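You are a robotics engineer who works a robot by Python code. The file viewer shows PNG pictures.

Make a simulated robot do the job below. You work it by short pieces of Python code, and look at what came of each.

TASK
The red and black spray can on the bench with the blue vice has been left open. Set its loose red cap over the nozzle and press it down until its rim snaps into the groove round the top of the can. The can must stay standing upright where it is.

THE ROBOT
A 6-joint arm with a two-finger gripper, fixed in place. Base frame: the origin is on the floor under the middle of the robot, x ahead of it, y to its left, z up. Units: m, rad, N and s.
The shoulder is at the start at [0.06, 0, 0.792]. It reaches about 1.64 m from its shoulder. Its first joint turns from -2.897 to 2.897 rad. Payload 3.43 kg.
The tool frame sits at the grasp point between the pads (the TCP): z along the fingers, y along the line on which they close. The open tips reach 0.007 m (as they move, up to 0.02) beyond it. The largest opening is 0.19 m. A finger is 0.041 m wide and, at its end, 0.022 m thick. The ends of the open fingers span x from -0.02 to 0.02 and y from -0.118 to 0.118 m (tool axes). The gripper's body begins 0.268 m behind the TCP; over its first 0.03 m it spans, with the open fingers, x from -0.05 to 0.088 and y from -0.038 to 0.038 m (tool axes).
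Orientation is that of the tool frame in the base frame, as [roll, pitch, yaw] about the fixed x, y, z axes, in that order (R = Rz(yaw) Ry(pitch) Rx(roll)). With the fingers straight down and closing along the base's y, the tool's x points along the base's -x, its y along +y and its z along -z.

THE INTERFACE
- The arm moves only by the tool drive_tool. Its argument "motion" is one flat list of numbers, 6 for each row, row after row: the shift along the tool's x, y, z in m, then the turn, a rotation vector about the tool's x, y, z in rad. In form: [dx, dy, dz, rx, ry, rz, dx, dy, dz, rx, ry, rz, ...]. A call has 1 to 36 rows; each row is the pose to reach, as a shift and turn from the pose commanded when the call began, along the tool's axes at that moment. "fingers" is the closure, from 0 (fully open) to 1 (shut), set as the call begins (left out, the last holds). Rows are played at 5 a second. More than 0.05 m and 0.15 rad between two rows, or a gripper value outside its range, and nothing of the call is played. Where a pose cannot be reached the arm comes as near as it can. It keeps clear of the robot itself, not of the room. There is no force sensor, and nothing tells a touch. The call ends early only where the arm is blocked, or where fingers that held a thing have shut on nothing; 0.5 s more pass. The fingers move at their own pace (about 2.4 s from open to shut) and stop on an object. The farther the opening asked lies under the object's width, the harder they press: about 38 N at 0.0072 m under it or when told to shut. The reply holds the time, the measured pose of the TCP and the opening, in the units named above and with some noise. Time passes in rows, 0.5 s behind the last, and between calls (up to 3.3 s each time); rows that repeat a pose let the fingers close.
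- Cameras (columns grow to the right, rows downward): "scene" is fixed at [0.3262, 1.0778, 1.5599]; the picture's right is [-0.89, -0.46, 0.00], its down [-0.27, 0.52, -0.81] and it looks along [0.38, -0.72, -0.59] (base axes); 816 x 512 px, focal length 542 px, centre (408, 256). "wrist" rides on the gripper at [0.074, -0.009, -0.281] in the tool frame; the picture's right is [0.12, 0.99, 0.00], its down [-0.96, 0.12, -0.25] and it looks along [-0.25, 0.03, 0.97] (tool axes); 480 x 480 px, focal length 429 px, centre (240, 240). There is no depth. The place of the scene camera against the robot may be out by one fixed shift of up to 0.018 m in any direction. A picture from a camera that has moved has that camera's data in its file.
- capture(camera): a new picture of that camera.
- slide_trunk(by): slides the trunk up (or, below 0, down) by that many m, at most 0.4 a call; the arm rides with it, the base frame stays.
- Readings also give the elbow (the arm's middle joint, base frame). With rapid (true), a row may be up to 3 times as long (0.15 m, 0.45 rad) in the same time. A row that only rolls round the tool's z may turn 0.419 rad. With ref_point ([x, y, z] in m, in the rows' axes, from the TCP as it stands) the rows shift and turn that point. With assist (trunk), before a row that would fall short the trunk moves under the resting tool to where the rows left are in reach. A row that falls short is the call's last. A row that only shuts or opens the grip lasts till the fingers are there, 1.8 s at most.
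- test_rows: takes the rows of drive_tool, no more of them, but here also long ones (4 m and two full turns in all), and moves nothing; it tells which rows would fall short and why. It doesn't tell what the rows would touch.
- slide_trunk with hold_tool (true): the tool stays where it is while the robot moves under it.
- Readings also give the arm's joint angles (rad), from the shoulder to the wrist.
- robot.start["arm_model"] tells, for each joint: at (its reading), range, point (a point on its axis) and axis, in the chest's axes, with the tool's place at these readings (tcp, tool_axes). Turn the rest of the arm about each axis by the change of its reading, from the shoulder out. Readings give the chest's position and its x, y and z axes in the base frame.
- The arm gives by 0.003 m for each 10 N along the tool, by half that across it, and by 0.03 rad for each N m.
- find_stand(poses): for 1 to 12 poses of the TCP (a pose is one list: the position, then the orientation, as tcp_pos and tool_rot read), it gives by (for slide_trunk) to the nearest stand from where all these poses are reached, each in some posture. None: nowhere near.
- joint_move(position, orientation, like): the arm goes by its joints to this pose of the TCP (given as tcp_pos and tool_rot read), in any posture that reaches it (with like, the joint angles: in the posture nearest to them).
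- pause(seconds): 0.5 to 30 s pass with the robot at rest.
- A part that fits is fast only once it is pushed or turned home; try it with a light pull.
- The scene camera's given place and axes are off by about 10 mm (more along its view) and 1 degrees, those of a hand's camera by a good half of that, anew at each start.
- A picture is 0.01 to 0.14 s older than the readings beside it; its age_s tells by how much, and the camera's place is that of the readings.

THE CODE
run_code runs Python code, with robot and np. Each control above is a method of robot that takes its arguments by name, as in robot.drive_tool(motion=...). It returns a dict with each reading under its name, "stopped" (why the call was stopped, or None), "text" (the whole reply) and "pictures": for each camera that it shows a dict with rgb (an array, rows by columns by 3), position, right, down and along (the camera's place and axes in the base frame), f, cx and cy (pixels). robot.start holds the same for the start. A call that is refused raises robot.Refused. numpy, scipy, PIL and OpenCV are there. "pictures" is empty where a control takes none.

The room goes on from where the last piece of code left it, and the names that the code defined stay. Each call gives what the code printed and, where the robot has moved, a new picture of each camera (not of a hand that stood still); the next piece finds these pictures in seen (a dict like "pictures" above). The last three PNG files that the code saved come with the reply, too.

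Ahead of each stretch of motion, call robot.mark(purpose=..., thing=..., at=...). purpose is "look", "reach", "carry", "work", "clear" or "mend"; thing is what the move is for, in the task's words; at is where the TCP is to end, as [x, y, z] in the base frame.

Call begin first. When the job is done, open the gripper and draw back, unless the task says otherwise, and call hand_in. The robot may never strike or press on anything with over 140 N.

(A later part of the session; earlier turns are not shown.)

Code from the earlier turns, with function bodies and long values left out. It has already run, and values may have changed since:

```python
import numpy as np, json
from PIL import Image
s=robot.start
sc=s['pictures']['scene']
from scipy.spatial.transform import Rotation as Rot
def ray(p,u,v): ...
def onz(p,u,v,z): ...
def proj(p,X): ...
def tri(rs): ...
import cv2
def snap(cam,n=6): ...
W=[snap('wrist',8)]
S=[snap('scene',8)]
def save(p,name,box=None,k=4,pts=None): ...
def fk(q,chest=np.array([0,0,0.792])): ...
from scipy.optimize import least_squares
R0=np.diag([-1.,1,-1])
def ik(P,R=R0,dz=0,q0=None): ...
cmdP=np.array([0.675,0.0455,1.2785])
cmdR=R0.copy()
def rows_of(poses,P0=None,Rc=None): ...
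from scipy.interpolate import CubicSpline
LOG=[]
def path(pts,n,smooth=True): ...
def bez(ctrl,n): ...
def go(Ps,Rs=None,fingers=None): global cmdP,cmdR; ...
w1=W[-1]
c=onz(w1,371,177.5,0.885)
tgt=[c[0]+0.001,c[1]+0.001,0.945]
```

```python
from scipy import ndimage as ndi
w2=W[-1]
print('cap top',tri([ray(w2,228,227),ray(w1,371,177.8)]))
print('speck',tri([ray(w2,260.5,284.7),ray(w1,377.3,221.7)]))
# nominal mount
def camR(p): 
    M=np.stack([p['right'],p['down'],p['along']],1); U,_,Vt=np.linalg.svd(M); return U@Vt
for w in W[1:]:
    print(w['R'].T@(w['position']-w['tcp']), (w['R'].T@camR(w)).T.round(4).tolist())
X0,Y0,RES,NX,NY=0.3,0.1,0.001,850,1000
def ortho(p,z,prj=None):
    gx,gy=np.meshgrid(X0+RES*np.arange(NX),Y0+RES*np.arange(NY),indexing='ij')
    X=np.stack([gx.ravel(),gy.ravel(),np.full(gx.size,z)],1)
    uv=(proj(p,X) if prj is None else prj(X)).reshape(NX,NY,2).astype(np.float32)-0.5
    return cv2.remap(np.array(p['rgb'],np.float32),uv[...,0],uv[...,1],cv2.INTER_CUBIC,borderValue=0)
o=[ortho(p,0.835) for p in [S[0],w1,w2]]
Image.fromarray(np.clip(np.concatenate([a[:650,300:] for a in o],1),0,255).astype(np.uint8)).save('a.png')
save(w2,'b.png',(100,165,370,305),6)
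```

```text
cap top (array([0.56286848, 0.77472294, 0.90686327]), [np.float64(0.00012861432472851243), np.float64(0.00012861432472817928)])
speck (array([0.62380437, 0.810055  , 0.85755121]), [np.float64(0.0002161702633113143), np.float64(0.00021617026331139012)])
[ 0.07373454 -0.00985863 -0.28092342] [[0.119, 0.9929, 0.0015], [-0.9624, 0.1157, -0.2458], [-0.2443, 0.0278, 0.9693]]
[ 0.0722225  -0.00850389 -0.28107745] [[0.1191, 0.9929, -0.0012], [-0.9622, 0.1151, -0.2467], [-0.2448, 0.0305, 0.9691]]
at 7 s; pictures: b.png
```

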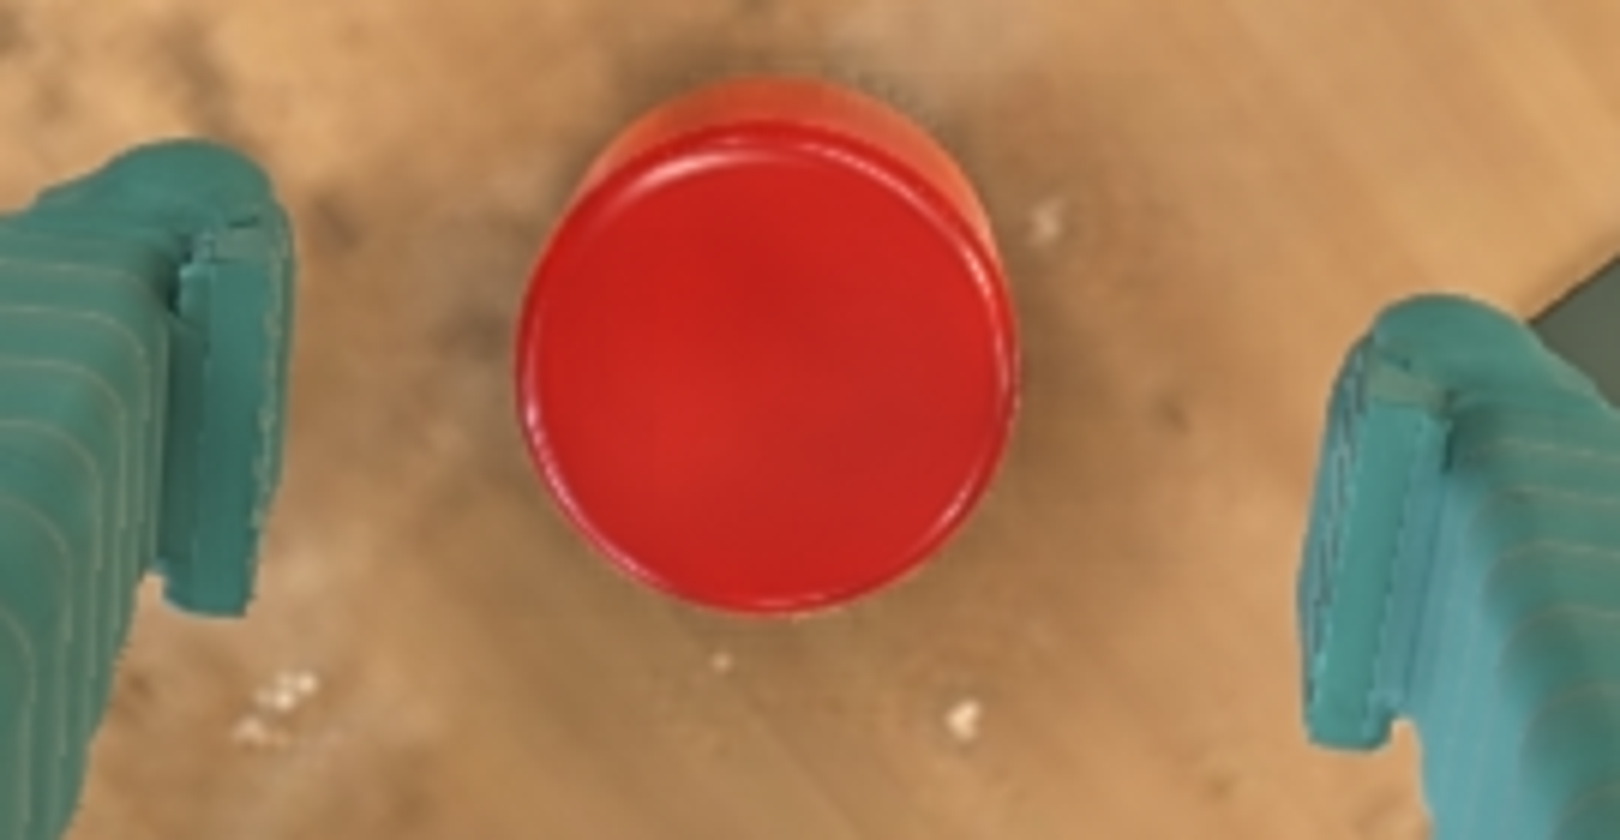

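```python
for c_,r_ in LOG:
    p=r_['pictures']['wrist']; print('cmd',c_,'cam in reply',p['position'],p['along'],p['right'], 'fk',fk(np.array(r_['joint angles']),np.array(r_['chest position']))[0])
for w in W: print(w['position'],w['along'],w['right'])
print(seen['wrist']['position'])
def woodmask(o):
    hsv=cv2.cvtColor(np.clip(o,0,255).astype(np.uint8),cv2.COLOR_RGB2HSV).astype(int)
    m=(hsv[...,0]>=10)&(hsv[...,0]<=22)&(hsv[...,1]>45)&(hsv[...,2]>70)
    m=ndi.binary_closing(m,iterations=5); return ndi.binary_erosion(m,iterations=4)
def feat(o):
    g=np.log(np.clip(o.mean(2),1,None)); return (ndi.gaussian_filter(g,1.2)-ndi.gaussian_filter(g,6)).astype(np.float32)
def match(pa,pb,za,zb,sr=25,h=16,step=18,thr=0.75,prja=None,prjb=None):
    oa,ob=ortho(pa,za,prja),ortho(pb,zb,prjb); fa,fb=feat(oa),feat(ob); ma,mb=woodmask(oa),woodmask(ob)
    out=[]
    for i in range(h+sr,NX-h-sr,step):
        for j in range(h+sr,NY-h-sr,step):
            if not ma[i-h:i+h+1,j-h:j+h+1].all(): continue
            T=fa[i-h:i+h+1,j-h:j+h+1]
            gx,gy=np.gradient(T); ev=np.linalg.eigvalsh([[np.mean(gx*gx),np.mean(gx*gy)],[np.mean(gx*gy),np.mean(gy*gy)]])
            if ev[0]<1e-5: continue
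            C=cv2.matchTemplate(fb[i-h-sr:i+h+sr+1,j-h-sr:j+h+sr+1],T,cv2.TM_CCOEFF_NORMED)
            a,b=np.unravel_index(C.argmax(),C.shape)
            if C[a,b]<thr or a in(0,2*sr) or b in (0,2*sr): continue
            i2,j2=i+a-sr,j+b-sr
            if not mb[i2-h:i2+h+1,j2-h:j2+h+1].all(): continue
            g=np.array([C[a+1,b]-C[a-1,b],C[a,b+1]-C[a,b-1]])/2
            Hxy=(C[a+1,b+1]+C[a-1,b-1]-C[a+1,b-1]-C[a-1,b+1])/4
            H=np.array([[C[a+1,b]+C[a-1,b]-2*C[a,b],Hxy],[Hxy,C[a,b+1]+C[a,b-1]-2*C[a,b]]])
            d=-np.linalg.solve(H,g)
            if np.abs(d).max()>1: continue
            wgt=gx*gx+gy*gy; cc=np.array(ndi.center_of_mass(wgt))-h
            A=np.array([[X0+RES*(i+cc[0]),Y0+RES*(j+cc[1]),za]]); B=np.array([[X0+RES*(i2+d[0]+cc[0]),Y0+RES*(j2+d[1]+cc[1]),zb]])
            out.append(np.r_[(proj(pa,A) if prja is None else prja(A))[0],(proj(pb,B) if prjb is None else prjb(B))[0]])
    return np.array(out)
M={}
M[(1,2)]=match(w1,w2,0.857,0.857)
M[(1,'s')]=match(w1,S[0],0.837,0.837,sr=40)
M[(2,'s')]=match(w2,S[0],0.845,0.837,sr=40)
for k,m in M.items():
    H,inl=cv2.findHomography(m[:,:2],m[:,2:],cv2.RANSAC,2.0); inl=inl.ravel()>0
    e=cv2.perspectiveTransform(m[None,:,:2],H)[0]-m[:,2:]
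    print(k,len(m),inl.sum(),e[inl].std(0)); M[k]=m[inl]
```

```text
Traceback (most recent call last):
  File "code10", line 3, in <module>
    p=r_['pictures']['wrist']; print('cmd',c_,'cam in reply',p['position'],p['along'],p['right'], 'fk',fk(np.array(r_['joint angles']),np.array(r_['chest position']))[0])
      ~~~~~~~~~~~~~~^^^^^^^^^
KeyError: 'wrist'
at 7 s; pictures: none, as the robot has not moved
```

```python
for c_,r_ in LOG:
    print('cmd',c_, 'fk',fk(np.array(r_['joint angles']),np.array(r_['chest position']))[0])
for w in W: print(w['position'],w['along'],w['right'])
print(seen['wrist']['position'],seen['wrist']['along'],seen['wrist']['right'])
def woodmask(o):
    hsv=cv2.cvtColor(np.clip(o,0,255).astype(np.uint8),cv2.COLOR_RGB2HSV).astype(int)
    m=(hsv[...,0]>=10)&(hsv[...,0]<=22)&(hsv[...,1]>45)&(hsv[...,2]>70)
    m=ndi.binary_closing(m,iterations=5); return ndi.binary_erosion(m,iterations=4)
def feat(o):
    g=np.log(np.clip(o.mean(2),1,None)); return (ndi.gaussian_filter(g,1.2)-ndi.gaussian_filter(g,6)).astype(np.float32)
def match(pa,pb,za,zb,sr=25,h=16,step=18,thr=0.75,prja=None,prjb=None):
    oa,ob=ortho(pa,za,prja),ortho(pb,zb,prjb); fa,fb=feat(oa),feat(ob); ma,mb=woodmask(oa),woodmask(ob)
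    out=[]
    for i in range(h+sr,NX-h-sr,step):
        for j in range(h+sr,NY-h-sr,step):
            if not ma[i-h:i+h+1,j-h:j+h+1].all(): continue
            T=fa[i-h:i+h+1,j-h:j+h+1]
            gx,gy=np.gradient(T); ev=np.linalg.eigvalsh([[np.mean(gx*gx),np.mean(gx*gy)],[np.mean(gx*gy),np.mean(gy*gy)]])
            if ev[0]<1e-5: continue
            C=cv2.matchTemplate(fb[i-h-sr:i+h+sr+1,j-h-sr:j+h+sr+1],T,cv2.TM_CCOEFF_NORMED)
            a,b=np.unravel_index(C.argmax(),C.shape)
            if C[a,b]<thr or a in(0,2*sr) or b in (0,2*sr): continue
            i2,j2=i+a-sr,j+b-sr
            if not mb[i2-h:i2+h+1,j2-h:j2+h+1].all(): continue
            g=np.array([C[a+1,b]-C[a-1,b],C[a,b+1]-C[a,b-1]])/2
            Hxy=(C[a+1,b+1]+C[a-1,b-1]-C[a+1,b-1]-C[a-1,b+1])/4
            H=np.array([[C[a+1,b]+C[a-1,b]-2*C[a,b],Hxy],[Hxy,C[a,b+1]+C[a,b-1]-2*C[a,b]]])
            d=-np.linalg.solve(H,g)
            if np.abs(d).max()>1: continue
            wgt=gx*gx+gy*gy; cc=np.array(ndi.center_of_mass(wgt))-h
            A=np.array([[X0+RES*(i+cc[0]),Y0+RES*(j+cc[1]),za]]); B=np.array([[X0+RES*(i2+d[0]+cc[0]),Y0+RES*(j2+d[1]+cc[1]),zb]])
            out.append(np.r_[(proj(pa,A) if prja is None else prja(A))[0],(proj(pb,B) if prjb is None else prjb(B))[0]])
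    return np.array(out)
M={}
M[(1,2)]=match(w1,w2,0.857,0.857)
M[(1,'s')]=match(w1,S[0],0.837,0.837,sr=40)
M[(2,'s')]=match(w2,S[0],0.845,0.837,sr=40)
def clean(k):
    m=M[k]
    H,inl=cv2.findHomography(m[:,:2].copy(),m[:,2:].copy(),cv2.RANSAC,2.0); inl=inl.ravel()>0
    e=cv2.perspectiveTransform(m[None,:,:2].copy(),H)[0]-m[:,2:]
    print(k,len(m),inl.sum(),e[inl].std(0)); M[k]=m[inl]
for k in list(M): clean(k)
w2b=snap('wrist',6); print(w2b['position'],w2b['along'],w2b['right'])
m=match(w2,w2b,0.857,0.857); print((m[:,2:]-m[:,:2]).mean(0),(m[:,2:]-m[:,:2]).std(0))
```

```text
cmd [0.6  0.62 1.15] fk [0.59835196 0.62184109 1.14930116]
cmd [0.56491643 0.78235544 0.945     ] fk [0.56314895 0.78425577 0.9443162 ]
[0.6017 0.0375 1.5603] [ 0.2436  0.0295 -0.9694] [-1.193e-01  9.929e-01  2.000e-04]
[0.5261 0.6128 1.4296] [ 0.2462  0.0252 -0.9689] [-0.1186  0.9929 -0.0043]
[0.4912 0.7748 1.2256] [ 0.2457  0.0312 -0.9688] [-0.1195  0.9929  0.0017]
[0.4912 0.7748 1.2256] [ 0.2457  0.0312 -0.9688] [-0.1195  0.9929  0.0017]
(1, 2) 100 98 [0.1329289 0.2499821]
(1, 's') 252 251 [0.09477701 0.08127424]
(2, 's') 58 56 [0.07963249 0.04753291]
[0.4912 0.7748 1.2256] [ 0.2457  0.0312 -0.9688] [-0.1195  0.9929  0.0017]
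[0.00925748 0.00375493] [0.03297002 0.04060508]
at 7 s; pictures: none, as the robot has not moved
```

```python
from PIL import ImageDraw
def tile(p,box,k,grid=5,pts=None):
    a=np.clip(np.array(p['rgb']),0,255).astype(np.uint8)
    im=Image.fromarray(a).crop(box).resize(((box[2]-box[0])*k,(box[3]-box[1])*k),Image.BICUBIC)
    d=ImageDraw.Draw(im)
    if grid:
        for u in range(-(-box[0]//grid)*grid,box[2],grid):
            d.line([((u-box[0])*k,0),((u-box[0])*k,8)],fill='yellow'); 
            if u%(2*grid)==0: d.text(((u-box[0])*k+2,8),str(u),fill='yellow')
        for v in range(-(-box[1]//grid)*grid,box[3],grid):
            d.line([(0,(v-box[1])*k),(8,(v-box[1])*k)],fill='yellow'); 
            if v%(2*grid)==0: d.text((10,(v-box[1])*k-5),str(v),fill='yellow')
    for P,c in (pts or []):
        for u,v in np.atleast_2d(P):
            x,y=(u-box[0])*k,(v-box[1])*k; d.ellipse([x-1,y-1,x+1,y+1],fill=c)
    return im
def sheet(ims,name,cols=None):
    cols=cols or len(ims); w=max(i.width for i in ims); h=max(i.height for i in ims)
    o=Image.new('RGB',(w*cols,h*(-(-len(ims)//cols))))
    for n,i in enumerate(ims): o.paste(i,((n%cols)*w,(n//cols)*h))
    o.save(name)
def br(p,g): q=dict(p); q['rgb']=np.array(p['rgb'])*g; return q
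sheet([tile(br(w1,1.4),(60,178,100,278),9),tile(br(w1,1.4),(365,215,405,315),9),tile(br(w2,1.4),(118,182,158,282),9),tile(br(w2,1.4),(310,205,350,305),9)],'a.png')
sheet([tile(br(S[1],2),(392,195,442,245),10),tile(br(S[1],1.6),(297,292,352,345),10),tile(br(S[2],1.8),(342,425,392,475),10),tile(br(S[0],1.6),(458,0,538,56),7)],'b.png',2)
```

```text
at 7 s; pictures: a.png, b.png
```

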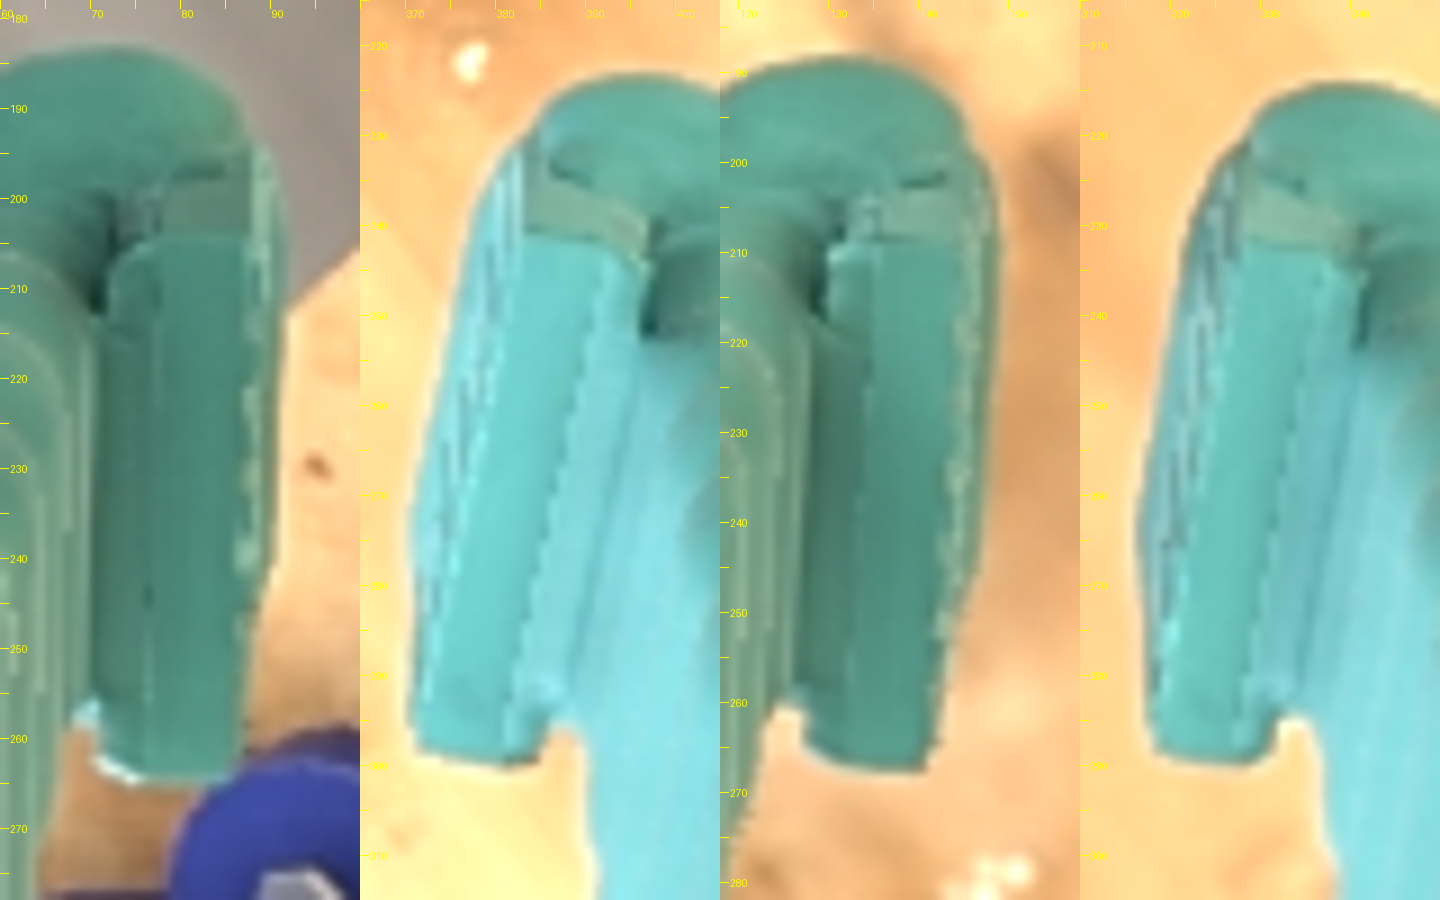

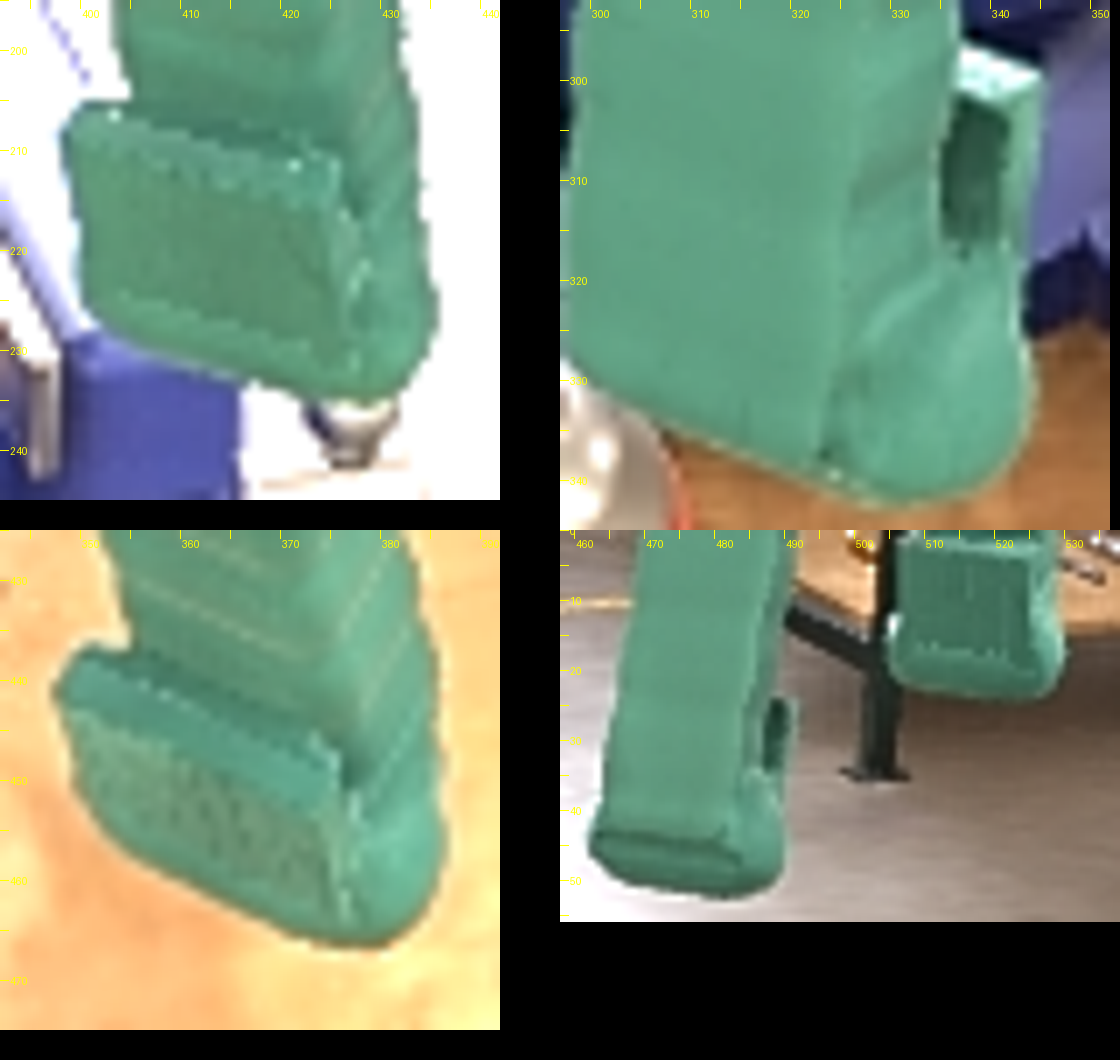

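```python
W[0]['tcp']=np.array(s['tcp_pos']); W[0]['R']=Rot.from_euler('xyz',s['tool_rot']).as_matrix(); W[0]['cmd']=np.array([0.675,0.0455,1.2785])
mp=np.array([0.0737,-0.009,-0.281])
mR=Rot.from_matrix([w['R'].T@camR(w) for w in W[:3]]).mean().as_matrix()
def rv(v): return Rot.from_rotvec(v).as_matrix()
def mk(P,R,f,cx,cy,rgb=None): return dict(position=P,right=R[:,0],down=R[:,1],along=R[:,2],f=f,cx=cx,cy=cy,rgb=rgb)
def onzv(p,uv,z):
    d=p['along']+np.outer((uv[:,0]-p['cx'])/p['f'],p['right'])+np.outer((uv[:,1]-p['cy'])/p['f'],p['down'])
    return p['position']+d*((z-p['position'][2])/d[:,2])[:,None]
padobs=[('w',1,0,1,-1,87.8,204.3),('w',1,0,-1,-1,86.5,264.8),('w',1,0,1,1,382.5,240.3),('w',1,0,-1,1,370.8,298.3),
('w',2,1,1,-1,145,208.4),('w',2,1,-1,-1,141.4,267.8),('w',2,1,1,1,327.3,230.8),('w',2,1,-1,1,317.7,288.6),
('s',1,0,-1,-1,398.2,209),('s',1,0,1,-1,423,216),('s',1,0,1,1,345.3,299),('s',2,1,-1,-1,347.3,441.5),('s',2,1,1,-1,373.3,453.2),
('s',0,0,-1,-1,506,2),('s',0,0,1,-1,524.5,3.5),('s',0,0,1,1,491.5,24)]
ptobs=[[(0,358.3,199),('s',425,311.5)],[(0,395,218.7),('s',427.2,235.3),(1,12,213.5)]]
def unpack(x,n):
    mP=mp+x[0:3]; mRR=mR@rv(x[3:6])
    cs={'s':mk(sc['position']+x[6:9],camR(sc)@rv(x[9:12]),sc['f'],408,256)}
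    T={}
    for i in range(n):
        P=W[i]['tcp']+x[18+6*i:21+6*i]; R=rv(x[21+6*i:24+6*i])@W[i]['R']; T[i]=(P,R)
        cs[i]=mk(P+R@mP,R@mRR,429.1,240,240,W[i]['rgb'])
    return cs,T
def base_res(x,n,parts=False):
    cs,T=unpack(x,n); zb=x[12]; o={}
    o['prior']=np.r_[x[0:3]/0.004,x[3:6]/0.007,x[6:9]/0.014,x[9:12]/0.012,(x[14]-0.095)/0.0015,(x[16]-0.0588)/0.0015]
    e=[]
    for i in range(n):
        P,R=T[i]
        e+=list(x[18+6*i:21+6*i]/0.0007)+list(x[21+6*i:24+6*i]/0.002)
        Rw=camR(W[i])@mR.T
        e+=list((P+R@mp-W[i]['position'])/0.0007)+list(Rot.from_matrix(R@Rw.T).as_rotvec()/0.002)
    o['pose']=np.array(e)
    for (a,b),m in M.items():
        o[(a,b)]=((proj(cs[b],onzv(cs[a],m[:,:2],zb))-m[:,2:])/0.3).ravel()
    e=[]
    for cam,i,k,sx,sy,u,v in padobs:
        P,R=T[i]; X=P+R@np.array([sx*x[13],sy*x[14+2*k],x[15+2*k]])
        e+=list((proj(cs[i if cam=='w' else 's'],X)[0]-[u,v])/0.7)
    P,R=T[1]; e+=list((proj(cs['s'],P+R@np.array([0.02,0.107,-0.004]))[0]-[333.5,331.5])/1.5)
    o['pad']=np.array(e)
    e=[]
    for ob in ptobs:
        X,_=tri([ray(cs[c],u,v) for c,u,v in ob])
        for c,u,v in ob: e+=list((proj(cs[c],X)[0]-[u,v])/0.7)
    o['pt']=np.array(e)
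    return o if parts else np.concatenate(list(o.values()))
x0=np.zeros(18+18); x0[12]=0.85; x0[13:18]=[0.019,0.095,-0.028,0.059,-0.02]
sol=least_squares(base_res,x0,args=(3,),loss='soft_l1',f_scale=2,x_scale=0.001); xb=sol.x
sd=np.sqrt(np.diag(np.linalg.inv(sol.jac.T@sol.jac)))
np.set_printoptions(suppress=True,precision=4,linewidth=160)
print(xb[:18]);print(sd[:18]);print(xb[18:].reshape(-1,6))
for k,v in base_res(xb,3,True).items(): print(k,np.sqrt(np.mean(v**2)), v.round(1) if k in('pad','pt','prior') else '')
cs,T=unpack(xb,3)
print('cap top',tri([ray(cs[2],228,227),ray(cs[1],371,177.8)]))
print('nozzle',tri([ray(cs['s'],282.5,327.3),ray(cs[1],258.5,335.8)]))
```

```text
[-0.003   0.0044  0.0017  0.0005  0.0007 -0.0045  0.0096 -0.0358 -0.0216 -0.0106 -0.0011 -0.0036  0.857   0.0186  0.0875 -0.0315  0.0558 -0.0243]
[0.0004 0.0004 0.002  0.0012 0.0014 0.0013 0.001  0.0009 0.0022 0.0007 0.0012 0.0008 0.002  0.0002 0.0003 0.002  0.0003 0.0021]
[[-0.0003  0.0009  0.0004 -0.      0.0017  0.0018]
 [-0.0003 -0.001   0.0006 -0.0016 -0.001  -0.    ]
 [ 0.0013  0.0005 -0.0009  0.0014  0.0001 -0.0013]]
prior 1.722310943098122 [-0.8  1.1  0.4  0.1  0.1 -0.6  0.7 -2.6 -1.5 -0.9 -0.1 -0.3 -5.  -2. ]
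pose 0.731050804191801 
(1, 2) 0.6844172361273649 
(1, 's') 0.29680408602917147 
(2, 's') 0.22533359842439082 
pad 0.8484545610539118 [ 0.6  0.3 -0.9  0.   0.4  0.5 -0.5  0.3  0.3  0.9 -0.5 -0.6  0.8  0.9 -0.2 -0.3 -1.2 -0.9  1.3 -0.1  0.5  0.6 -0.4 -0.4  0.3  1.3  0.7  0.   1.   0.8  1.
  0.8  3.   0.2]
pt 25.75576245160656 [  0.    0.3   0.2   0.1  23.7 -10.9  -2.4  29.9 -65.8  26.9]
cap top (array([0.5648, 0.7789, 0.9068]), [np.float64(0.00016171983905151024), np.float64(0.00016171983905131871)])
nozzle (array([0.7251, 0.6587, 1.0343]), [np.float64(0.00012174577813778742), np.float64(0.00012174577813761612)])
at 7 s; pictures: none, as the robot has not moved
```

```python
ptobs=[[(0,358.3,199),('s',425,311.5),(1,12,213.5)],[(0,395,218.7),('s',427.2,235.3)],[('s',282.5,327.3),(1,258.5,335.8)],[(2,228,227),(1,371,177.8)]]
NB=22
def unpack(x,n):
    mP=mp+x[0:3]; mRR=mR@rv(x[3:6])
    cs={'s':mk(sc['position']+x[6:9],camR(sc)@rv(x[9:12]),sc['f']*(1+x[18]),408,256,S[0]['rgb'])}
    T={}
    for i in range(n):
        P=W[i]['tcp']+x[NB+6*i:NB+3+6*i]; R=rv(x[NB+3+6*i:NB+6+6*i])@W[i]['R']; T[i]=(P,R)
        cs[i]=mk(P+R@mP,R@mRR,429.1*(1+x[19]),240,240,W[i]['rgb'])
    return cs,T
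FS=0.01
def base_res(x,n,parts=False):
    cs,T=unpack(x,n); zb=x[12]; o={}
    o['prior']=np.r_[x[0:3]/0.004,x[3:6]/0.007,x[6:9]/0.016,x[9:12]/0.012,(x[14]-0.09)/0.005,(x[16]-0.056)/0.003,x[18:20]/FS,x[20:22]/0.001]
    e=[]
    for i in range(n):
        P,R=T[i]
        e+=list(x[NB+6*i:NB+3+6*i]/0.0007)+list(x[NB+3+6*i:NB+6+6*i]/0.002)
        Rw=camR(W[i])@mR.T
        e+=list((P+R@mp-W[i]['position'])/0.0007)+list(Rot.from_matrix(R@Rw.T).as_rotvec()/0.002)
    o['pose']=np.array(e)
    for (a,b),m in M.items():
        o[(a,b)]=((proj(cs[b],onzv(cs[a],m[:,:2],zb))-m[:,2:])/0.25).ravel()
    e=[]
    for cam,i,k,sx,sy,u,v in padobs:
        P,R=T[i]; X=P+R@np.array([sx*x[13],sy*x[14+2*k],x[15+2*k]])
        e+=list((proj(cs[i if cam=='w' else 's'],X)[0]-[u,v])/0.7)
    P,R=T[1]; e+=list((proj(cs['s'],P+R@np.array([0.02,0.107,-0.004]))[0]-[333.5,331.5])/2.5)
    o['pad']=np.array(e)
    e=[]
    for ob in ptobs:
        X,_=tri([ray(cs[c],u,v) for c,u,v in ob])
        for c,u,v in ob: e+=list((proj(cs[c],X)[0]-[u,v])/0.7)
    o['pt']=np.array(e)
    return o if parts else np.concatenate(list(o.values()))
def BA(x0,n,verbose=True):
    sol=least_squares(base_res,x0,args=(n,),loss='soft_l1',f_scale=2,x_scale=0.001); xb=sol.x
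    sd=np.sqrt(np.diag(np.linalg.inv(sol.jac.T@sol.jac)))
    if verbose:
        print(xb[:NB]);print(sd[:NB]);print(xb[NB:].reshape(-1,6))
        for k,v in base_res(xb,n,True).items(): print(k,np.sqrt(np.mean(v**2)).round(2), v.round(1) if k in('pad','pt','prior') else '')
    return xb
x0=np.r_[xb[:18],0,0,0,0,xb[18:]]
xb=BA(x0,3,False); cs,T=unpack(xb,3)
for a,b in list(M): M[(a,b)]=match(cs[a],cs[b],xb[12],xb[12],sr=4,thr=0.85); clean((a,b))
xb=BA(xb,3); cs,T=unpack(xb,3)
print('cap top',tri([ray(cs[2],228,227),ray(cs[1],371,177.8)]))
print('nozzle',tri([ray(cs['s'],282.5,327.3),ray(cs[1],258.5,335.8)]))
```

```text
(1, 2) 90 90 [0.0984 0.1396]
(1, 's') 242 242 [0.0962 0.1052]
(2, 's') 57 57 [0.0997 0.1535]
[-0.0042  0.0051  0.0032  0.0009 -0.0014 -0.0033  0.0104 -0.0356 -0.0212 -0.0096  0.0003 -0.003   0.8597  0.0184  0.0868 -0.0336  0.0551 -0.0269  0.0001
 -0.0062  0.      0.    ]
[0.0006 0.0004 0.003  0.0012 0.0015 0.0012 0.0013 0.0013 0.0034 0.0009 0.0011 0.0008 0.003  0.0002 0.0004 0.003  0.0004 0.0031 0.002  0.0028 0.001  0.001 ]
[[ 0.      0.0004  0.0002 -0.0009  0.0003  0.0005]
 [-0.0004 -0.0005  0.0001 -0.001  -0.      0.0002]
 [ 0.001   0.0004 -0.0001  0.0015  0.0005 -0.0011]]
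prior 0.83 [-1.   1.3  0.8  0.1 -0.2 -0.5  0.7 -2.2 -1.3 -0.8  0.  -0.3 -0.6 -0.3  0.  -0.6  0.   0. ]
pose 0.48 
(1, 2) 0.49 
(1, 's') 0.4 
(2, 's') 0.55 
pad 0.63 [ 0.4  0.2 -0.9 -0.   0.5 -0.1 -0.4 -0.1  0.3  0.9 -0.4 -0.4  0.5  0.6 -0.3 -0.5 -1.8 -0.3  0.5  0.3  0.6  0.1 -0.5 -0.5  0.1  0.9  0.1 -0.3  0.2  0.4  0.5
  0.2  1.8  0.8]
pt 0.25 [-0.2 -0.3 -0.1 -0.5  0.8 -0.   0.   0.2  0.1  0.  -0.1 -0.1 -0.  -0.2 -0.1 -0.3  0.1  0.2]
cap top (array([0.5648, 0.7788, 0.9088]), [np.float64(0.00014205539212231903), np.float64(0.00014205539212222966)])
nozzle (array([0.7245, 0.6587, 1.0364]), [np.float64(0.00012181770900440544), np.float64(0.00012181770900429058)])
at 7 s; pictures: none, as the robot has not moved
```

```python
from scipy.spatial import ConvexHull
def circ(c,r,z,n=120,a0=0,a1=2*np.pi):
    a=np.linspace(a0,a1,n,endpoint=False); return np.stack([c[0]+r*np.cos(a),c[1]+r*np.sin(a),np.full(n,z)],1)
def samp(img,P): return ndi.map_coordinates(img,[P[...,1]-0.5,P[...,0]-0.5],order=1,mode='nearest')
def redness(p):
    a=np.array(p['rgb'],float); return (a[...,0]-1.25*a[...,1])
def edges(img,P,N,sign,rng=3,thr=4):
    t=np.arange(-rng,rng+0.01,0.1); out=[]
    for p,n in zip(P,N):
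        if not(3<p[0]<img.shape[1]-3 and 3<p[1]<img.shape[0]-1.5): continue
        v=samp(img,p+t[:,None]*n); g=sign*ndi.gaussian_filter1d(v,6,order=1)*10
        i=g.argmax()
        if g[i]>thr and 2<i<len(t)-3: out.append(p+t[i]*n)
    return np.array(out)
def hull(P):
    return P[ConvexHull(P).vertices]
def resample(H,n=100):
    H=np.vstack([H,H[:1]]); d=np.r_[0,np.cumsum(np.linalg.norm(np.diff(H,axis=0),axis=1))]
    u=np.linspace(0,d[-1],n,endpoint=False); P=np.stack([np.interp(u,d,H[:,i]) for i in range(2)],1)
    Tn=np.roll(P,-1,0)-np.roll(P,1,0); N=np.stack([Tn[:,1],-Tn[:,0]],1); N/=np.linalg.norm(N,axis=1)[:,None]
    if ((P-P.mean(0))*N).sum()<0: N=-N
    return P,N
def hdist(Pm,E):
    eq=ConvexHull(Pm).equations; return (E@eq[:,:2].T+eq[:,2]).max(1)
def cappts(c,z0,r,h,fil=0.002,rt=None):
    rt=r if rt is None else rt
    return np.vstack([circ(c,r,z0),circ(c,rt,z0+h-fil),circ(c,rt-0.3*fil,z0+h-0.3*fil),circ(c,rt-fil,z0+h)])
zb=xb[12]; cp=np.array([0.5648,0.7788,0.0315,0.049]); CE={}
for it in range(2):
    for k in [1,2,'s']:
        P,N=resample(hull(proj(cs[k],cappts(cp[:2],zb,cp[2],cp[3]))))
        CE[k]=edges(redness(cs[k]),P,N,-1)
    f=lambda x:np.concatenate([hdist(proj(cs[k],cappts(x[:2],zb,x[2],x[3])),CE[k]) for k in CE])
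    so=least_squares(f,cp,loss='soft_l1',f_scale=0.3,x_scale=0.001); cp=so.x; print('cap',cp,so.fun.std(),[len(e) for e in CE.values()])
cn=np.array([0.7245,0.6587])
def canov(k,r=0.0315,h=0.14): return [(proj(cs[k],circ(cn,r,zb,60)),'cyan'),(proj(cs[k],circ(cn,r,zb+h,60)),'lime'),(proj(cs[k],circ(cn,0.008,1.0364,24)),'blue')]
sheet([tile(cs[1],(326,140,406,220),6,pts=[(CE[1],'yellow'),(proj(cs[1],circ(cp,cp[2],zb,60)),'cyan')]),tile(cs[2],(178,172,278,272),5,pts=[(CE[2],'yellow'),(proj(cs[2],circ(cp,cp[2],zb,60)),'cyan')])],'a.png')
sheet([tile(cs[1],(220,250,295,360),8,pts=canov(1)),tile(cs['s'],(252,318,327,435),8,pts=canov('s')),tile(cs[2],(90,335,125,400),8,pts=canov(2))],'b.png')
```

```text
cap [0.5657 0.7786 0.032  0.0484] 0.5049248812111966 [100, 100, 38]
cap [0.5658 0.7786 0.032  0.0482] 0.4755139680321301 [100, 100, 38]
at 7 s; pictures: a.png, b.png
```

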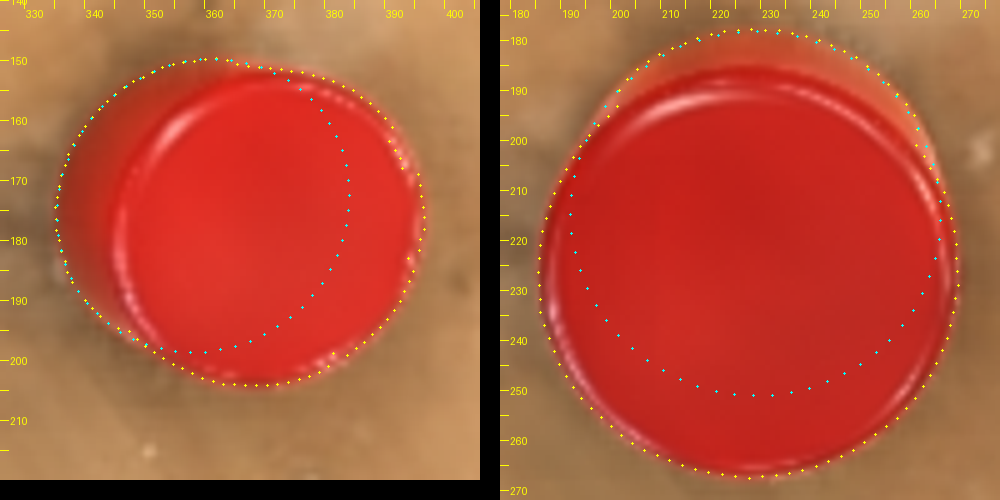

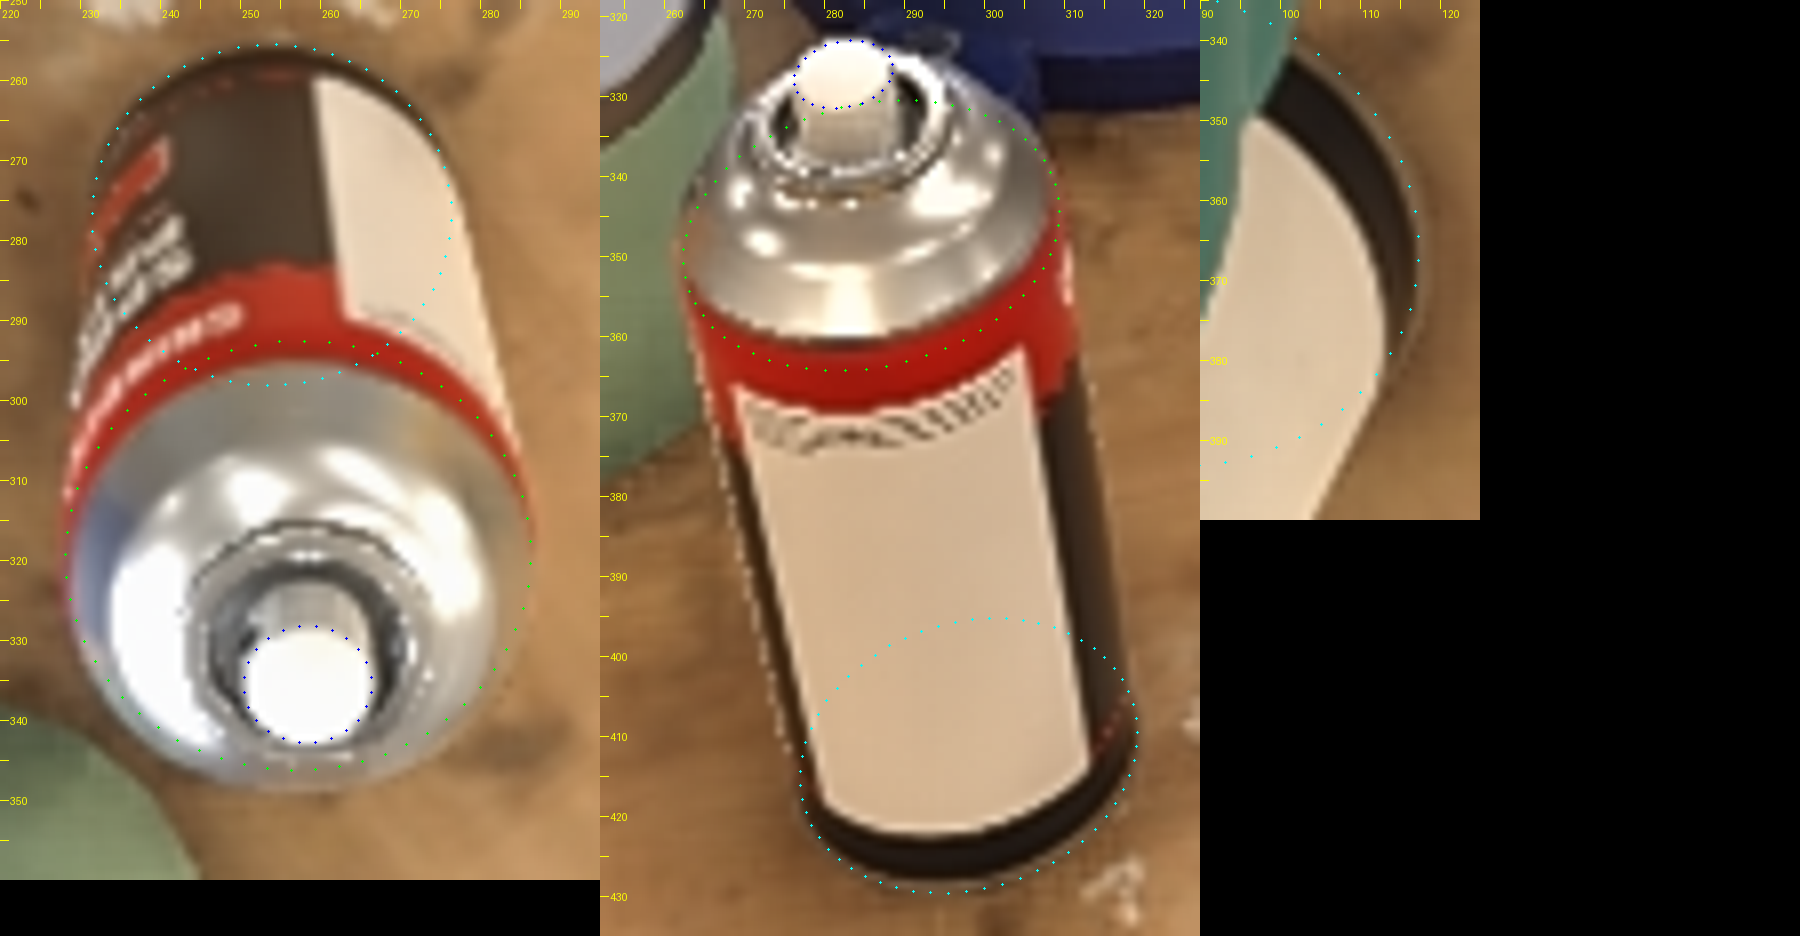

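```python
off=T[2][0]-cmdP; print(off)
g=np.array([0.5652,0.7787,0.889])-off
robot.mark(purpose='reach',thing='red cap',at=[float(x) for x in g])
Ps=path([g],6)
r=robot.drive_tool(motion=rows_of([(P,cmdR) for P in Ps]),fingers=0.55); cmdP=g.copy(); print(r['text'],r['stopped'])
if r['stopped'] is None:
    r=go([g,g],fingers=1.0)
save(W[-1],'a.png',(120,140,360,340),4)
save(S[-1],'b.png',(270,432,410,512),7)
```

```text
[-0.0003  0.0015 -0.0005]
clock: 8.9
tcp_pos: [0.5666, 0.7768, 0.8899]
tool_rot: [-3.14, -0.001, 3.142]
gripper_width: 0.0857
joint angles: [-0.993, 0.56, 0.0, 1.223, 0.002, 1.358, 0.993]
elbow: [0.2854, 0.3486, 1.3661]
joints allow a turn about the tool's z of: [1.92, -4.014]
trunk travel left (down, up): [-0.167, 0.073]
chest position: [-0.0008, 0.0011, 0.7919]
chest axes: [[1.0, 0.0, -0.0001], [0.0, 1.0, -0.0004], [0.0001, 0.0004, 1.0]] None
clock: 10.2
tcp_pos: [0.5665, 0.7768, 0.8898]
tool_rot: [-3.14, 0.001, 3.142]
gripper_width: 0.0668
joint angles: [-0.993, 0.56, 0.0, 1.223, 0.002, 1.358, 0.993]
elbow: [0.2885, 0.3467, 1.3638]
joints allow a turn about the tool's z of: [1.92, -4.014]
trunk travel left (down, up): [-0.167, 0.073]
chest position: [-0.0009, 0.0011, 0.792]
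chest axes: [[1.0, 0.0, 0.0], [0.0, 1.0, -0.0003], [0.0, 0.0003, 1.0]]
stopped: None  meas-cmd mm [ 1.  -0.4  0.3]
at 10 s; pictures: scene, wrist, a.png, b.png
```

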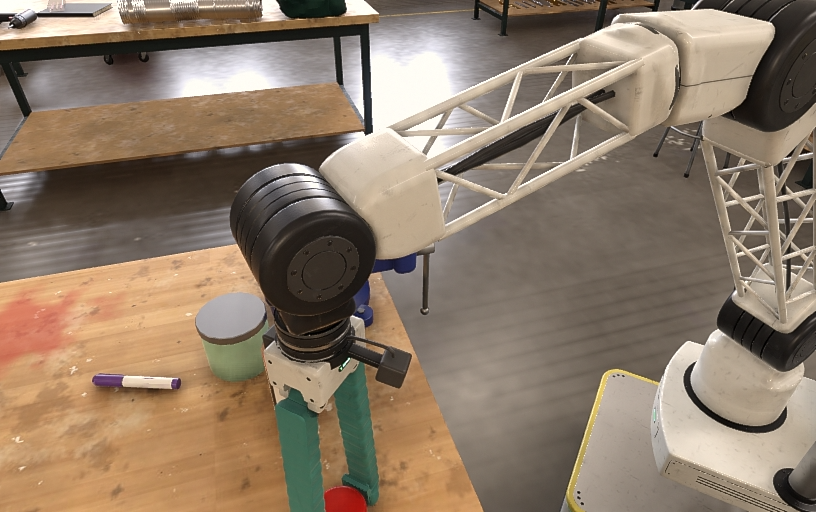

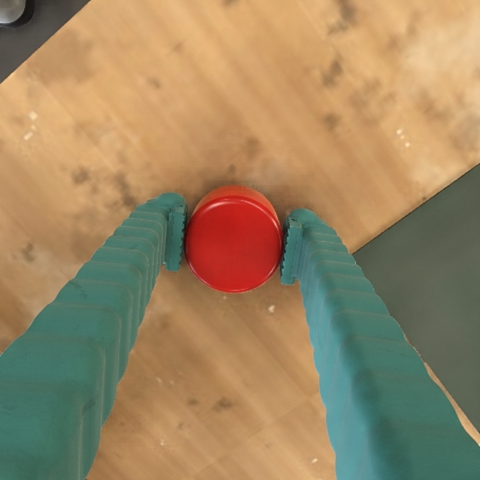

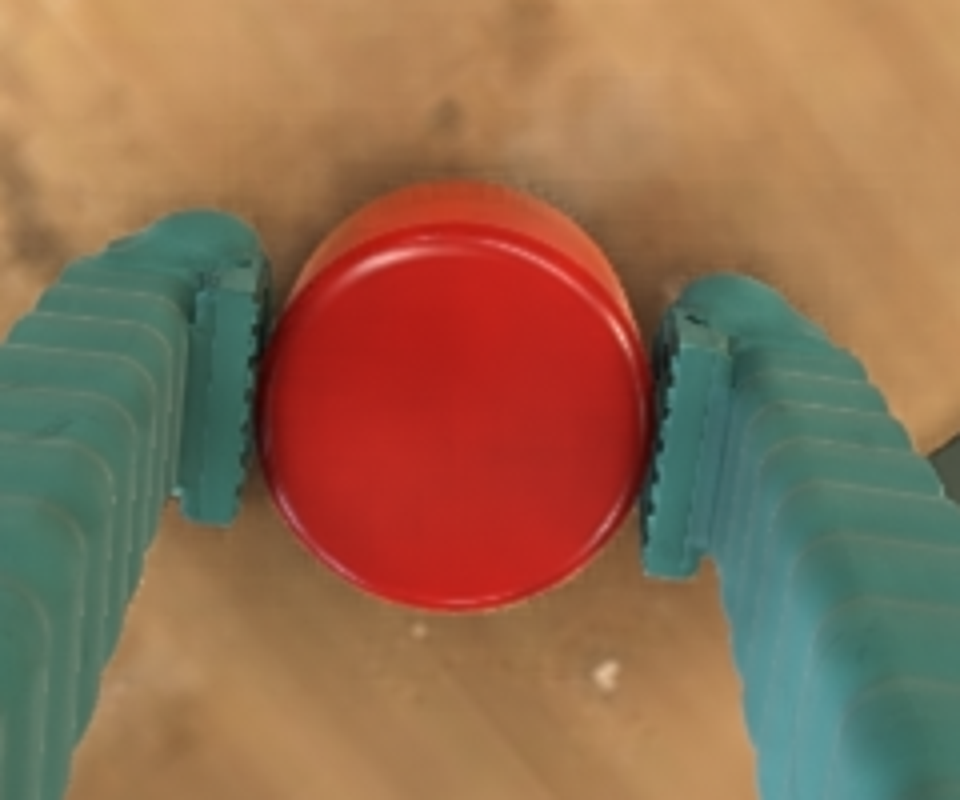

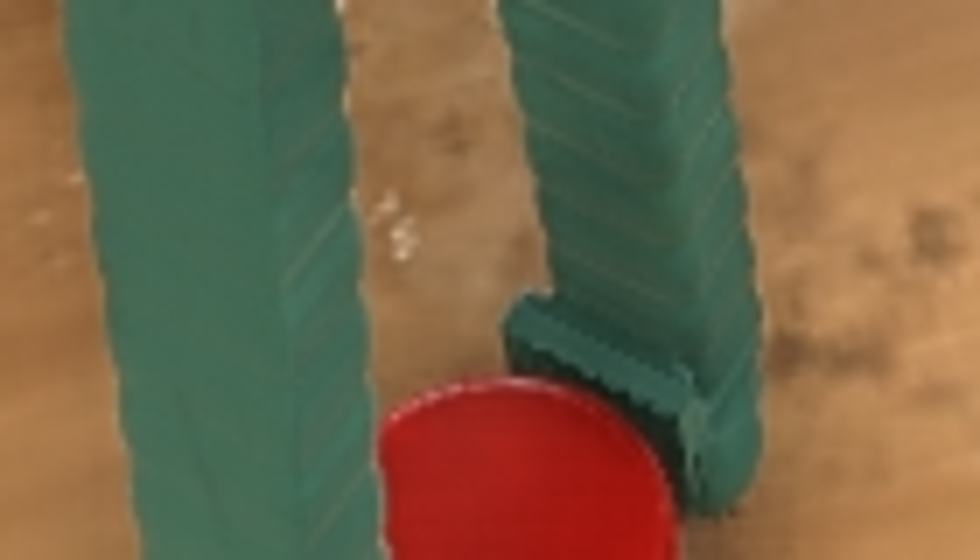

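```python
def addview(i,others,sr=8):
    global xb,cs,T
    xb=np.r_[xb[:NB+6*i],np.zeros(6)]; cs,T=unpack(xb,i+1)
    for b in others:
        m=match(cs[i],cs[b],xb[12],xb[12],sr=sr,thr=0.85)
        if len(m)>8: M[(i,b)]=m; clean((i,b))
    xb=BA(xb,i+1,False); cs,T=unpack(xb,i+1)
    print('base',xb[:NB]); print('tcp',T[i][0],'tcp-cmd',T[i][0]-W[i]['cmd'],'rot',Rot.from_matrix(T[i][1]@R0.T).as_rotvec())
addview(3,[1,2,'s']); zb=xb[12]
def notgreen(p,E,rad=3):
    a=np.array(p['rgb'],float); gm=ndi.binary_dilation(a[...,1]>a[...,0]+8,iterations=rad)
    return E[samp(gm.astype(float),E)<0.1]
def red2(p):
    a=np.array(p['rgb'],float); return a[...,0]-1.4*a[...,1]
for k in [2,3]:
    c3=np.r_[cp[:3]]
    for it in range(3):
        P,N=resample(hull(proj(cs[k],cappts(c3[:2],zb,c3[2],cp[3]))),160)
        E=notgreen(cs[k],edges(red2(cs[k]),P,N,-1,rng=3 if it==0 else 1.5))
        so=least_squares(lambda x:hdist(proj(cs[k],cappts(x[:2],zb,x[2],cp[3])),E),c3,loss='soft_l1',f_scale=0.3,x_scale=0.001); c3=so.x
    CE[k]=E
    print(k,c3,so.fun.std(),len(E))
    so=least_squares(lambda x:hdist(proj(cs[k],cappts(x[:2],zb,x[2],x[3],rt=x[4])),E),np.r_[c3,cp[3],c3[2]],loss='soft_l1',f_scale=0.3,x_scale=0.001); print(so.x,so.fun.std())
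so=least_squares(lambda x:np.concatenate([hdist(proj(cs[k],cappts(x[:2] if k!=3 else x[5:7],zb,x[2],x[3],rt=x[4])),CE[k]) for k in CE]),np.r_[cp,cp[2],cp[:2]],loss='soft_l1',f_scale=0.3,x_scale=0.001); print(so.x,so.fun.std())
print('in tool',T[3][1].T@(np.r_[c3[:2],zb]-T[3][0]))
sheet([tile(br(cs[3],1.3),(160,175,310,305),7,pts=[(E,'yellow'),(proj(cs[3],circ(c3,c3[2],zb,60)),'cyan')])],'a.png')
```

```text
(3, 1) 66 66 [0.0867 0.0909]
(3, 2) 75 75 [0.1042 0.0952]
(3, 's') 33 33 [0.0551 0.0469]
base [-0.004   0.0051  0.0032  0.0005 -0.0013 -0.003   0.011  -0.0364 -0.0221 -0.0094  0.0003 -0.0029  0.8597  0.0184  0.0868 -0.0334  0.0551 -0.0267 -0.0004
 -0.0053 -0.      0.    ]
tcp [0.5661 0.7777 0.8901] tcp-cmd [0.0006 0.0005 0.0006] rot [ 0.0005 -0.0003 -0.0006]
2 [0.566  0.7782 0.032 ] 0.21918456163211983 160
[0.5649 0.7782 0.0311 0.054  0.0313] 0.12890969787719522
3 [0.5663 0.7776 0.0321] 0.25704660188193357 124
[0.5651 0.7776 0.0312 0.0531 0.0314] 0.11830295945728735
[0.566  0.7782 0.0321 0.0491 0.0318 0.5662 0.7776] 0.33275422519888637
in tool [-0.0001 -0.0001  0.0305]
at 10 s; pictures: a.png
```

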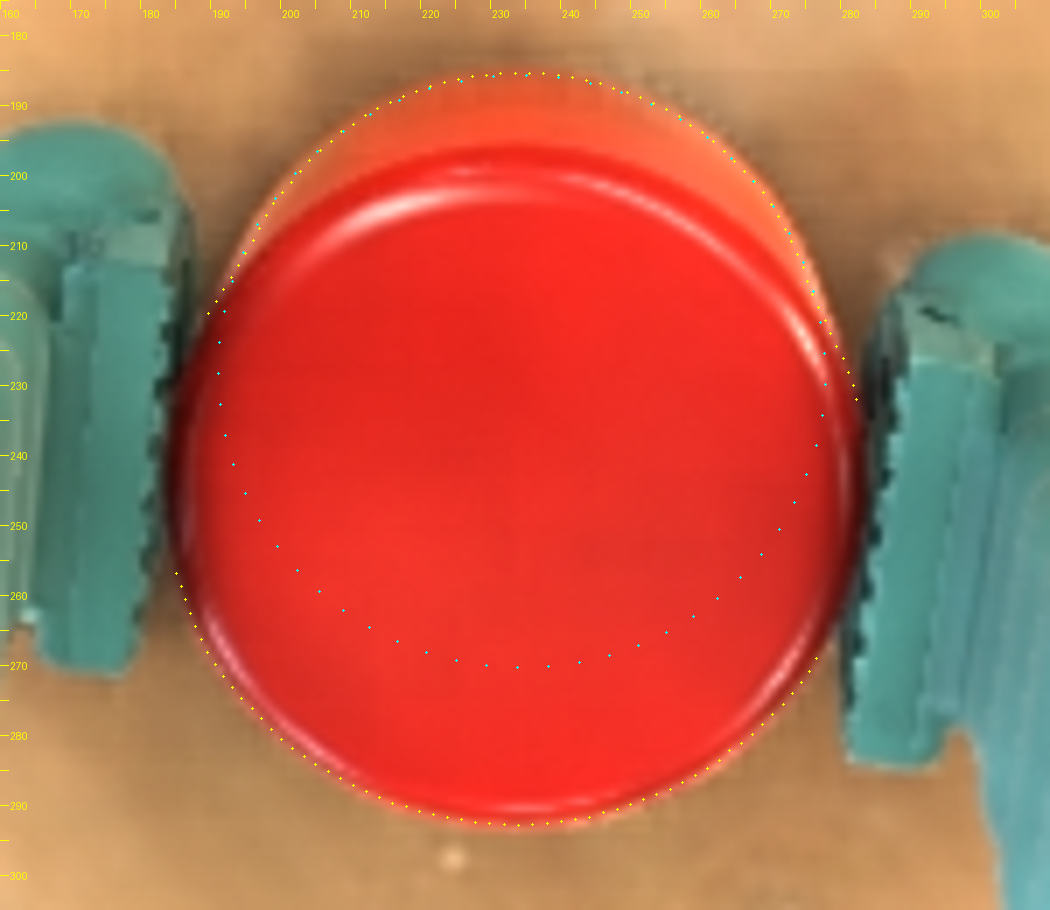

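```python
q=snap('wrist',4); print(q['position'],W[3]['position'])
d=np.abs(q['rgb']-W[3]['rgb']).mean(2); print(d.max(),d[190:290,160:310].mean())
sheet([tile(br(q,1.6),(160,185,200,285),9),tile(br(W[3],1.6),(160,185,200,285),9),tile(br(q,1.6),(270,195,310,295),9),tile(br(W[3],1.6),(270,195,310,295),9)],'a.png')
```

```text
[0.4924 0.7686 1.1713] [0.4924 0.7686 1.1713]
6.083333333333333 2.2233666666666667
at 10 s; pictures: a.png
```

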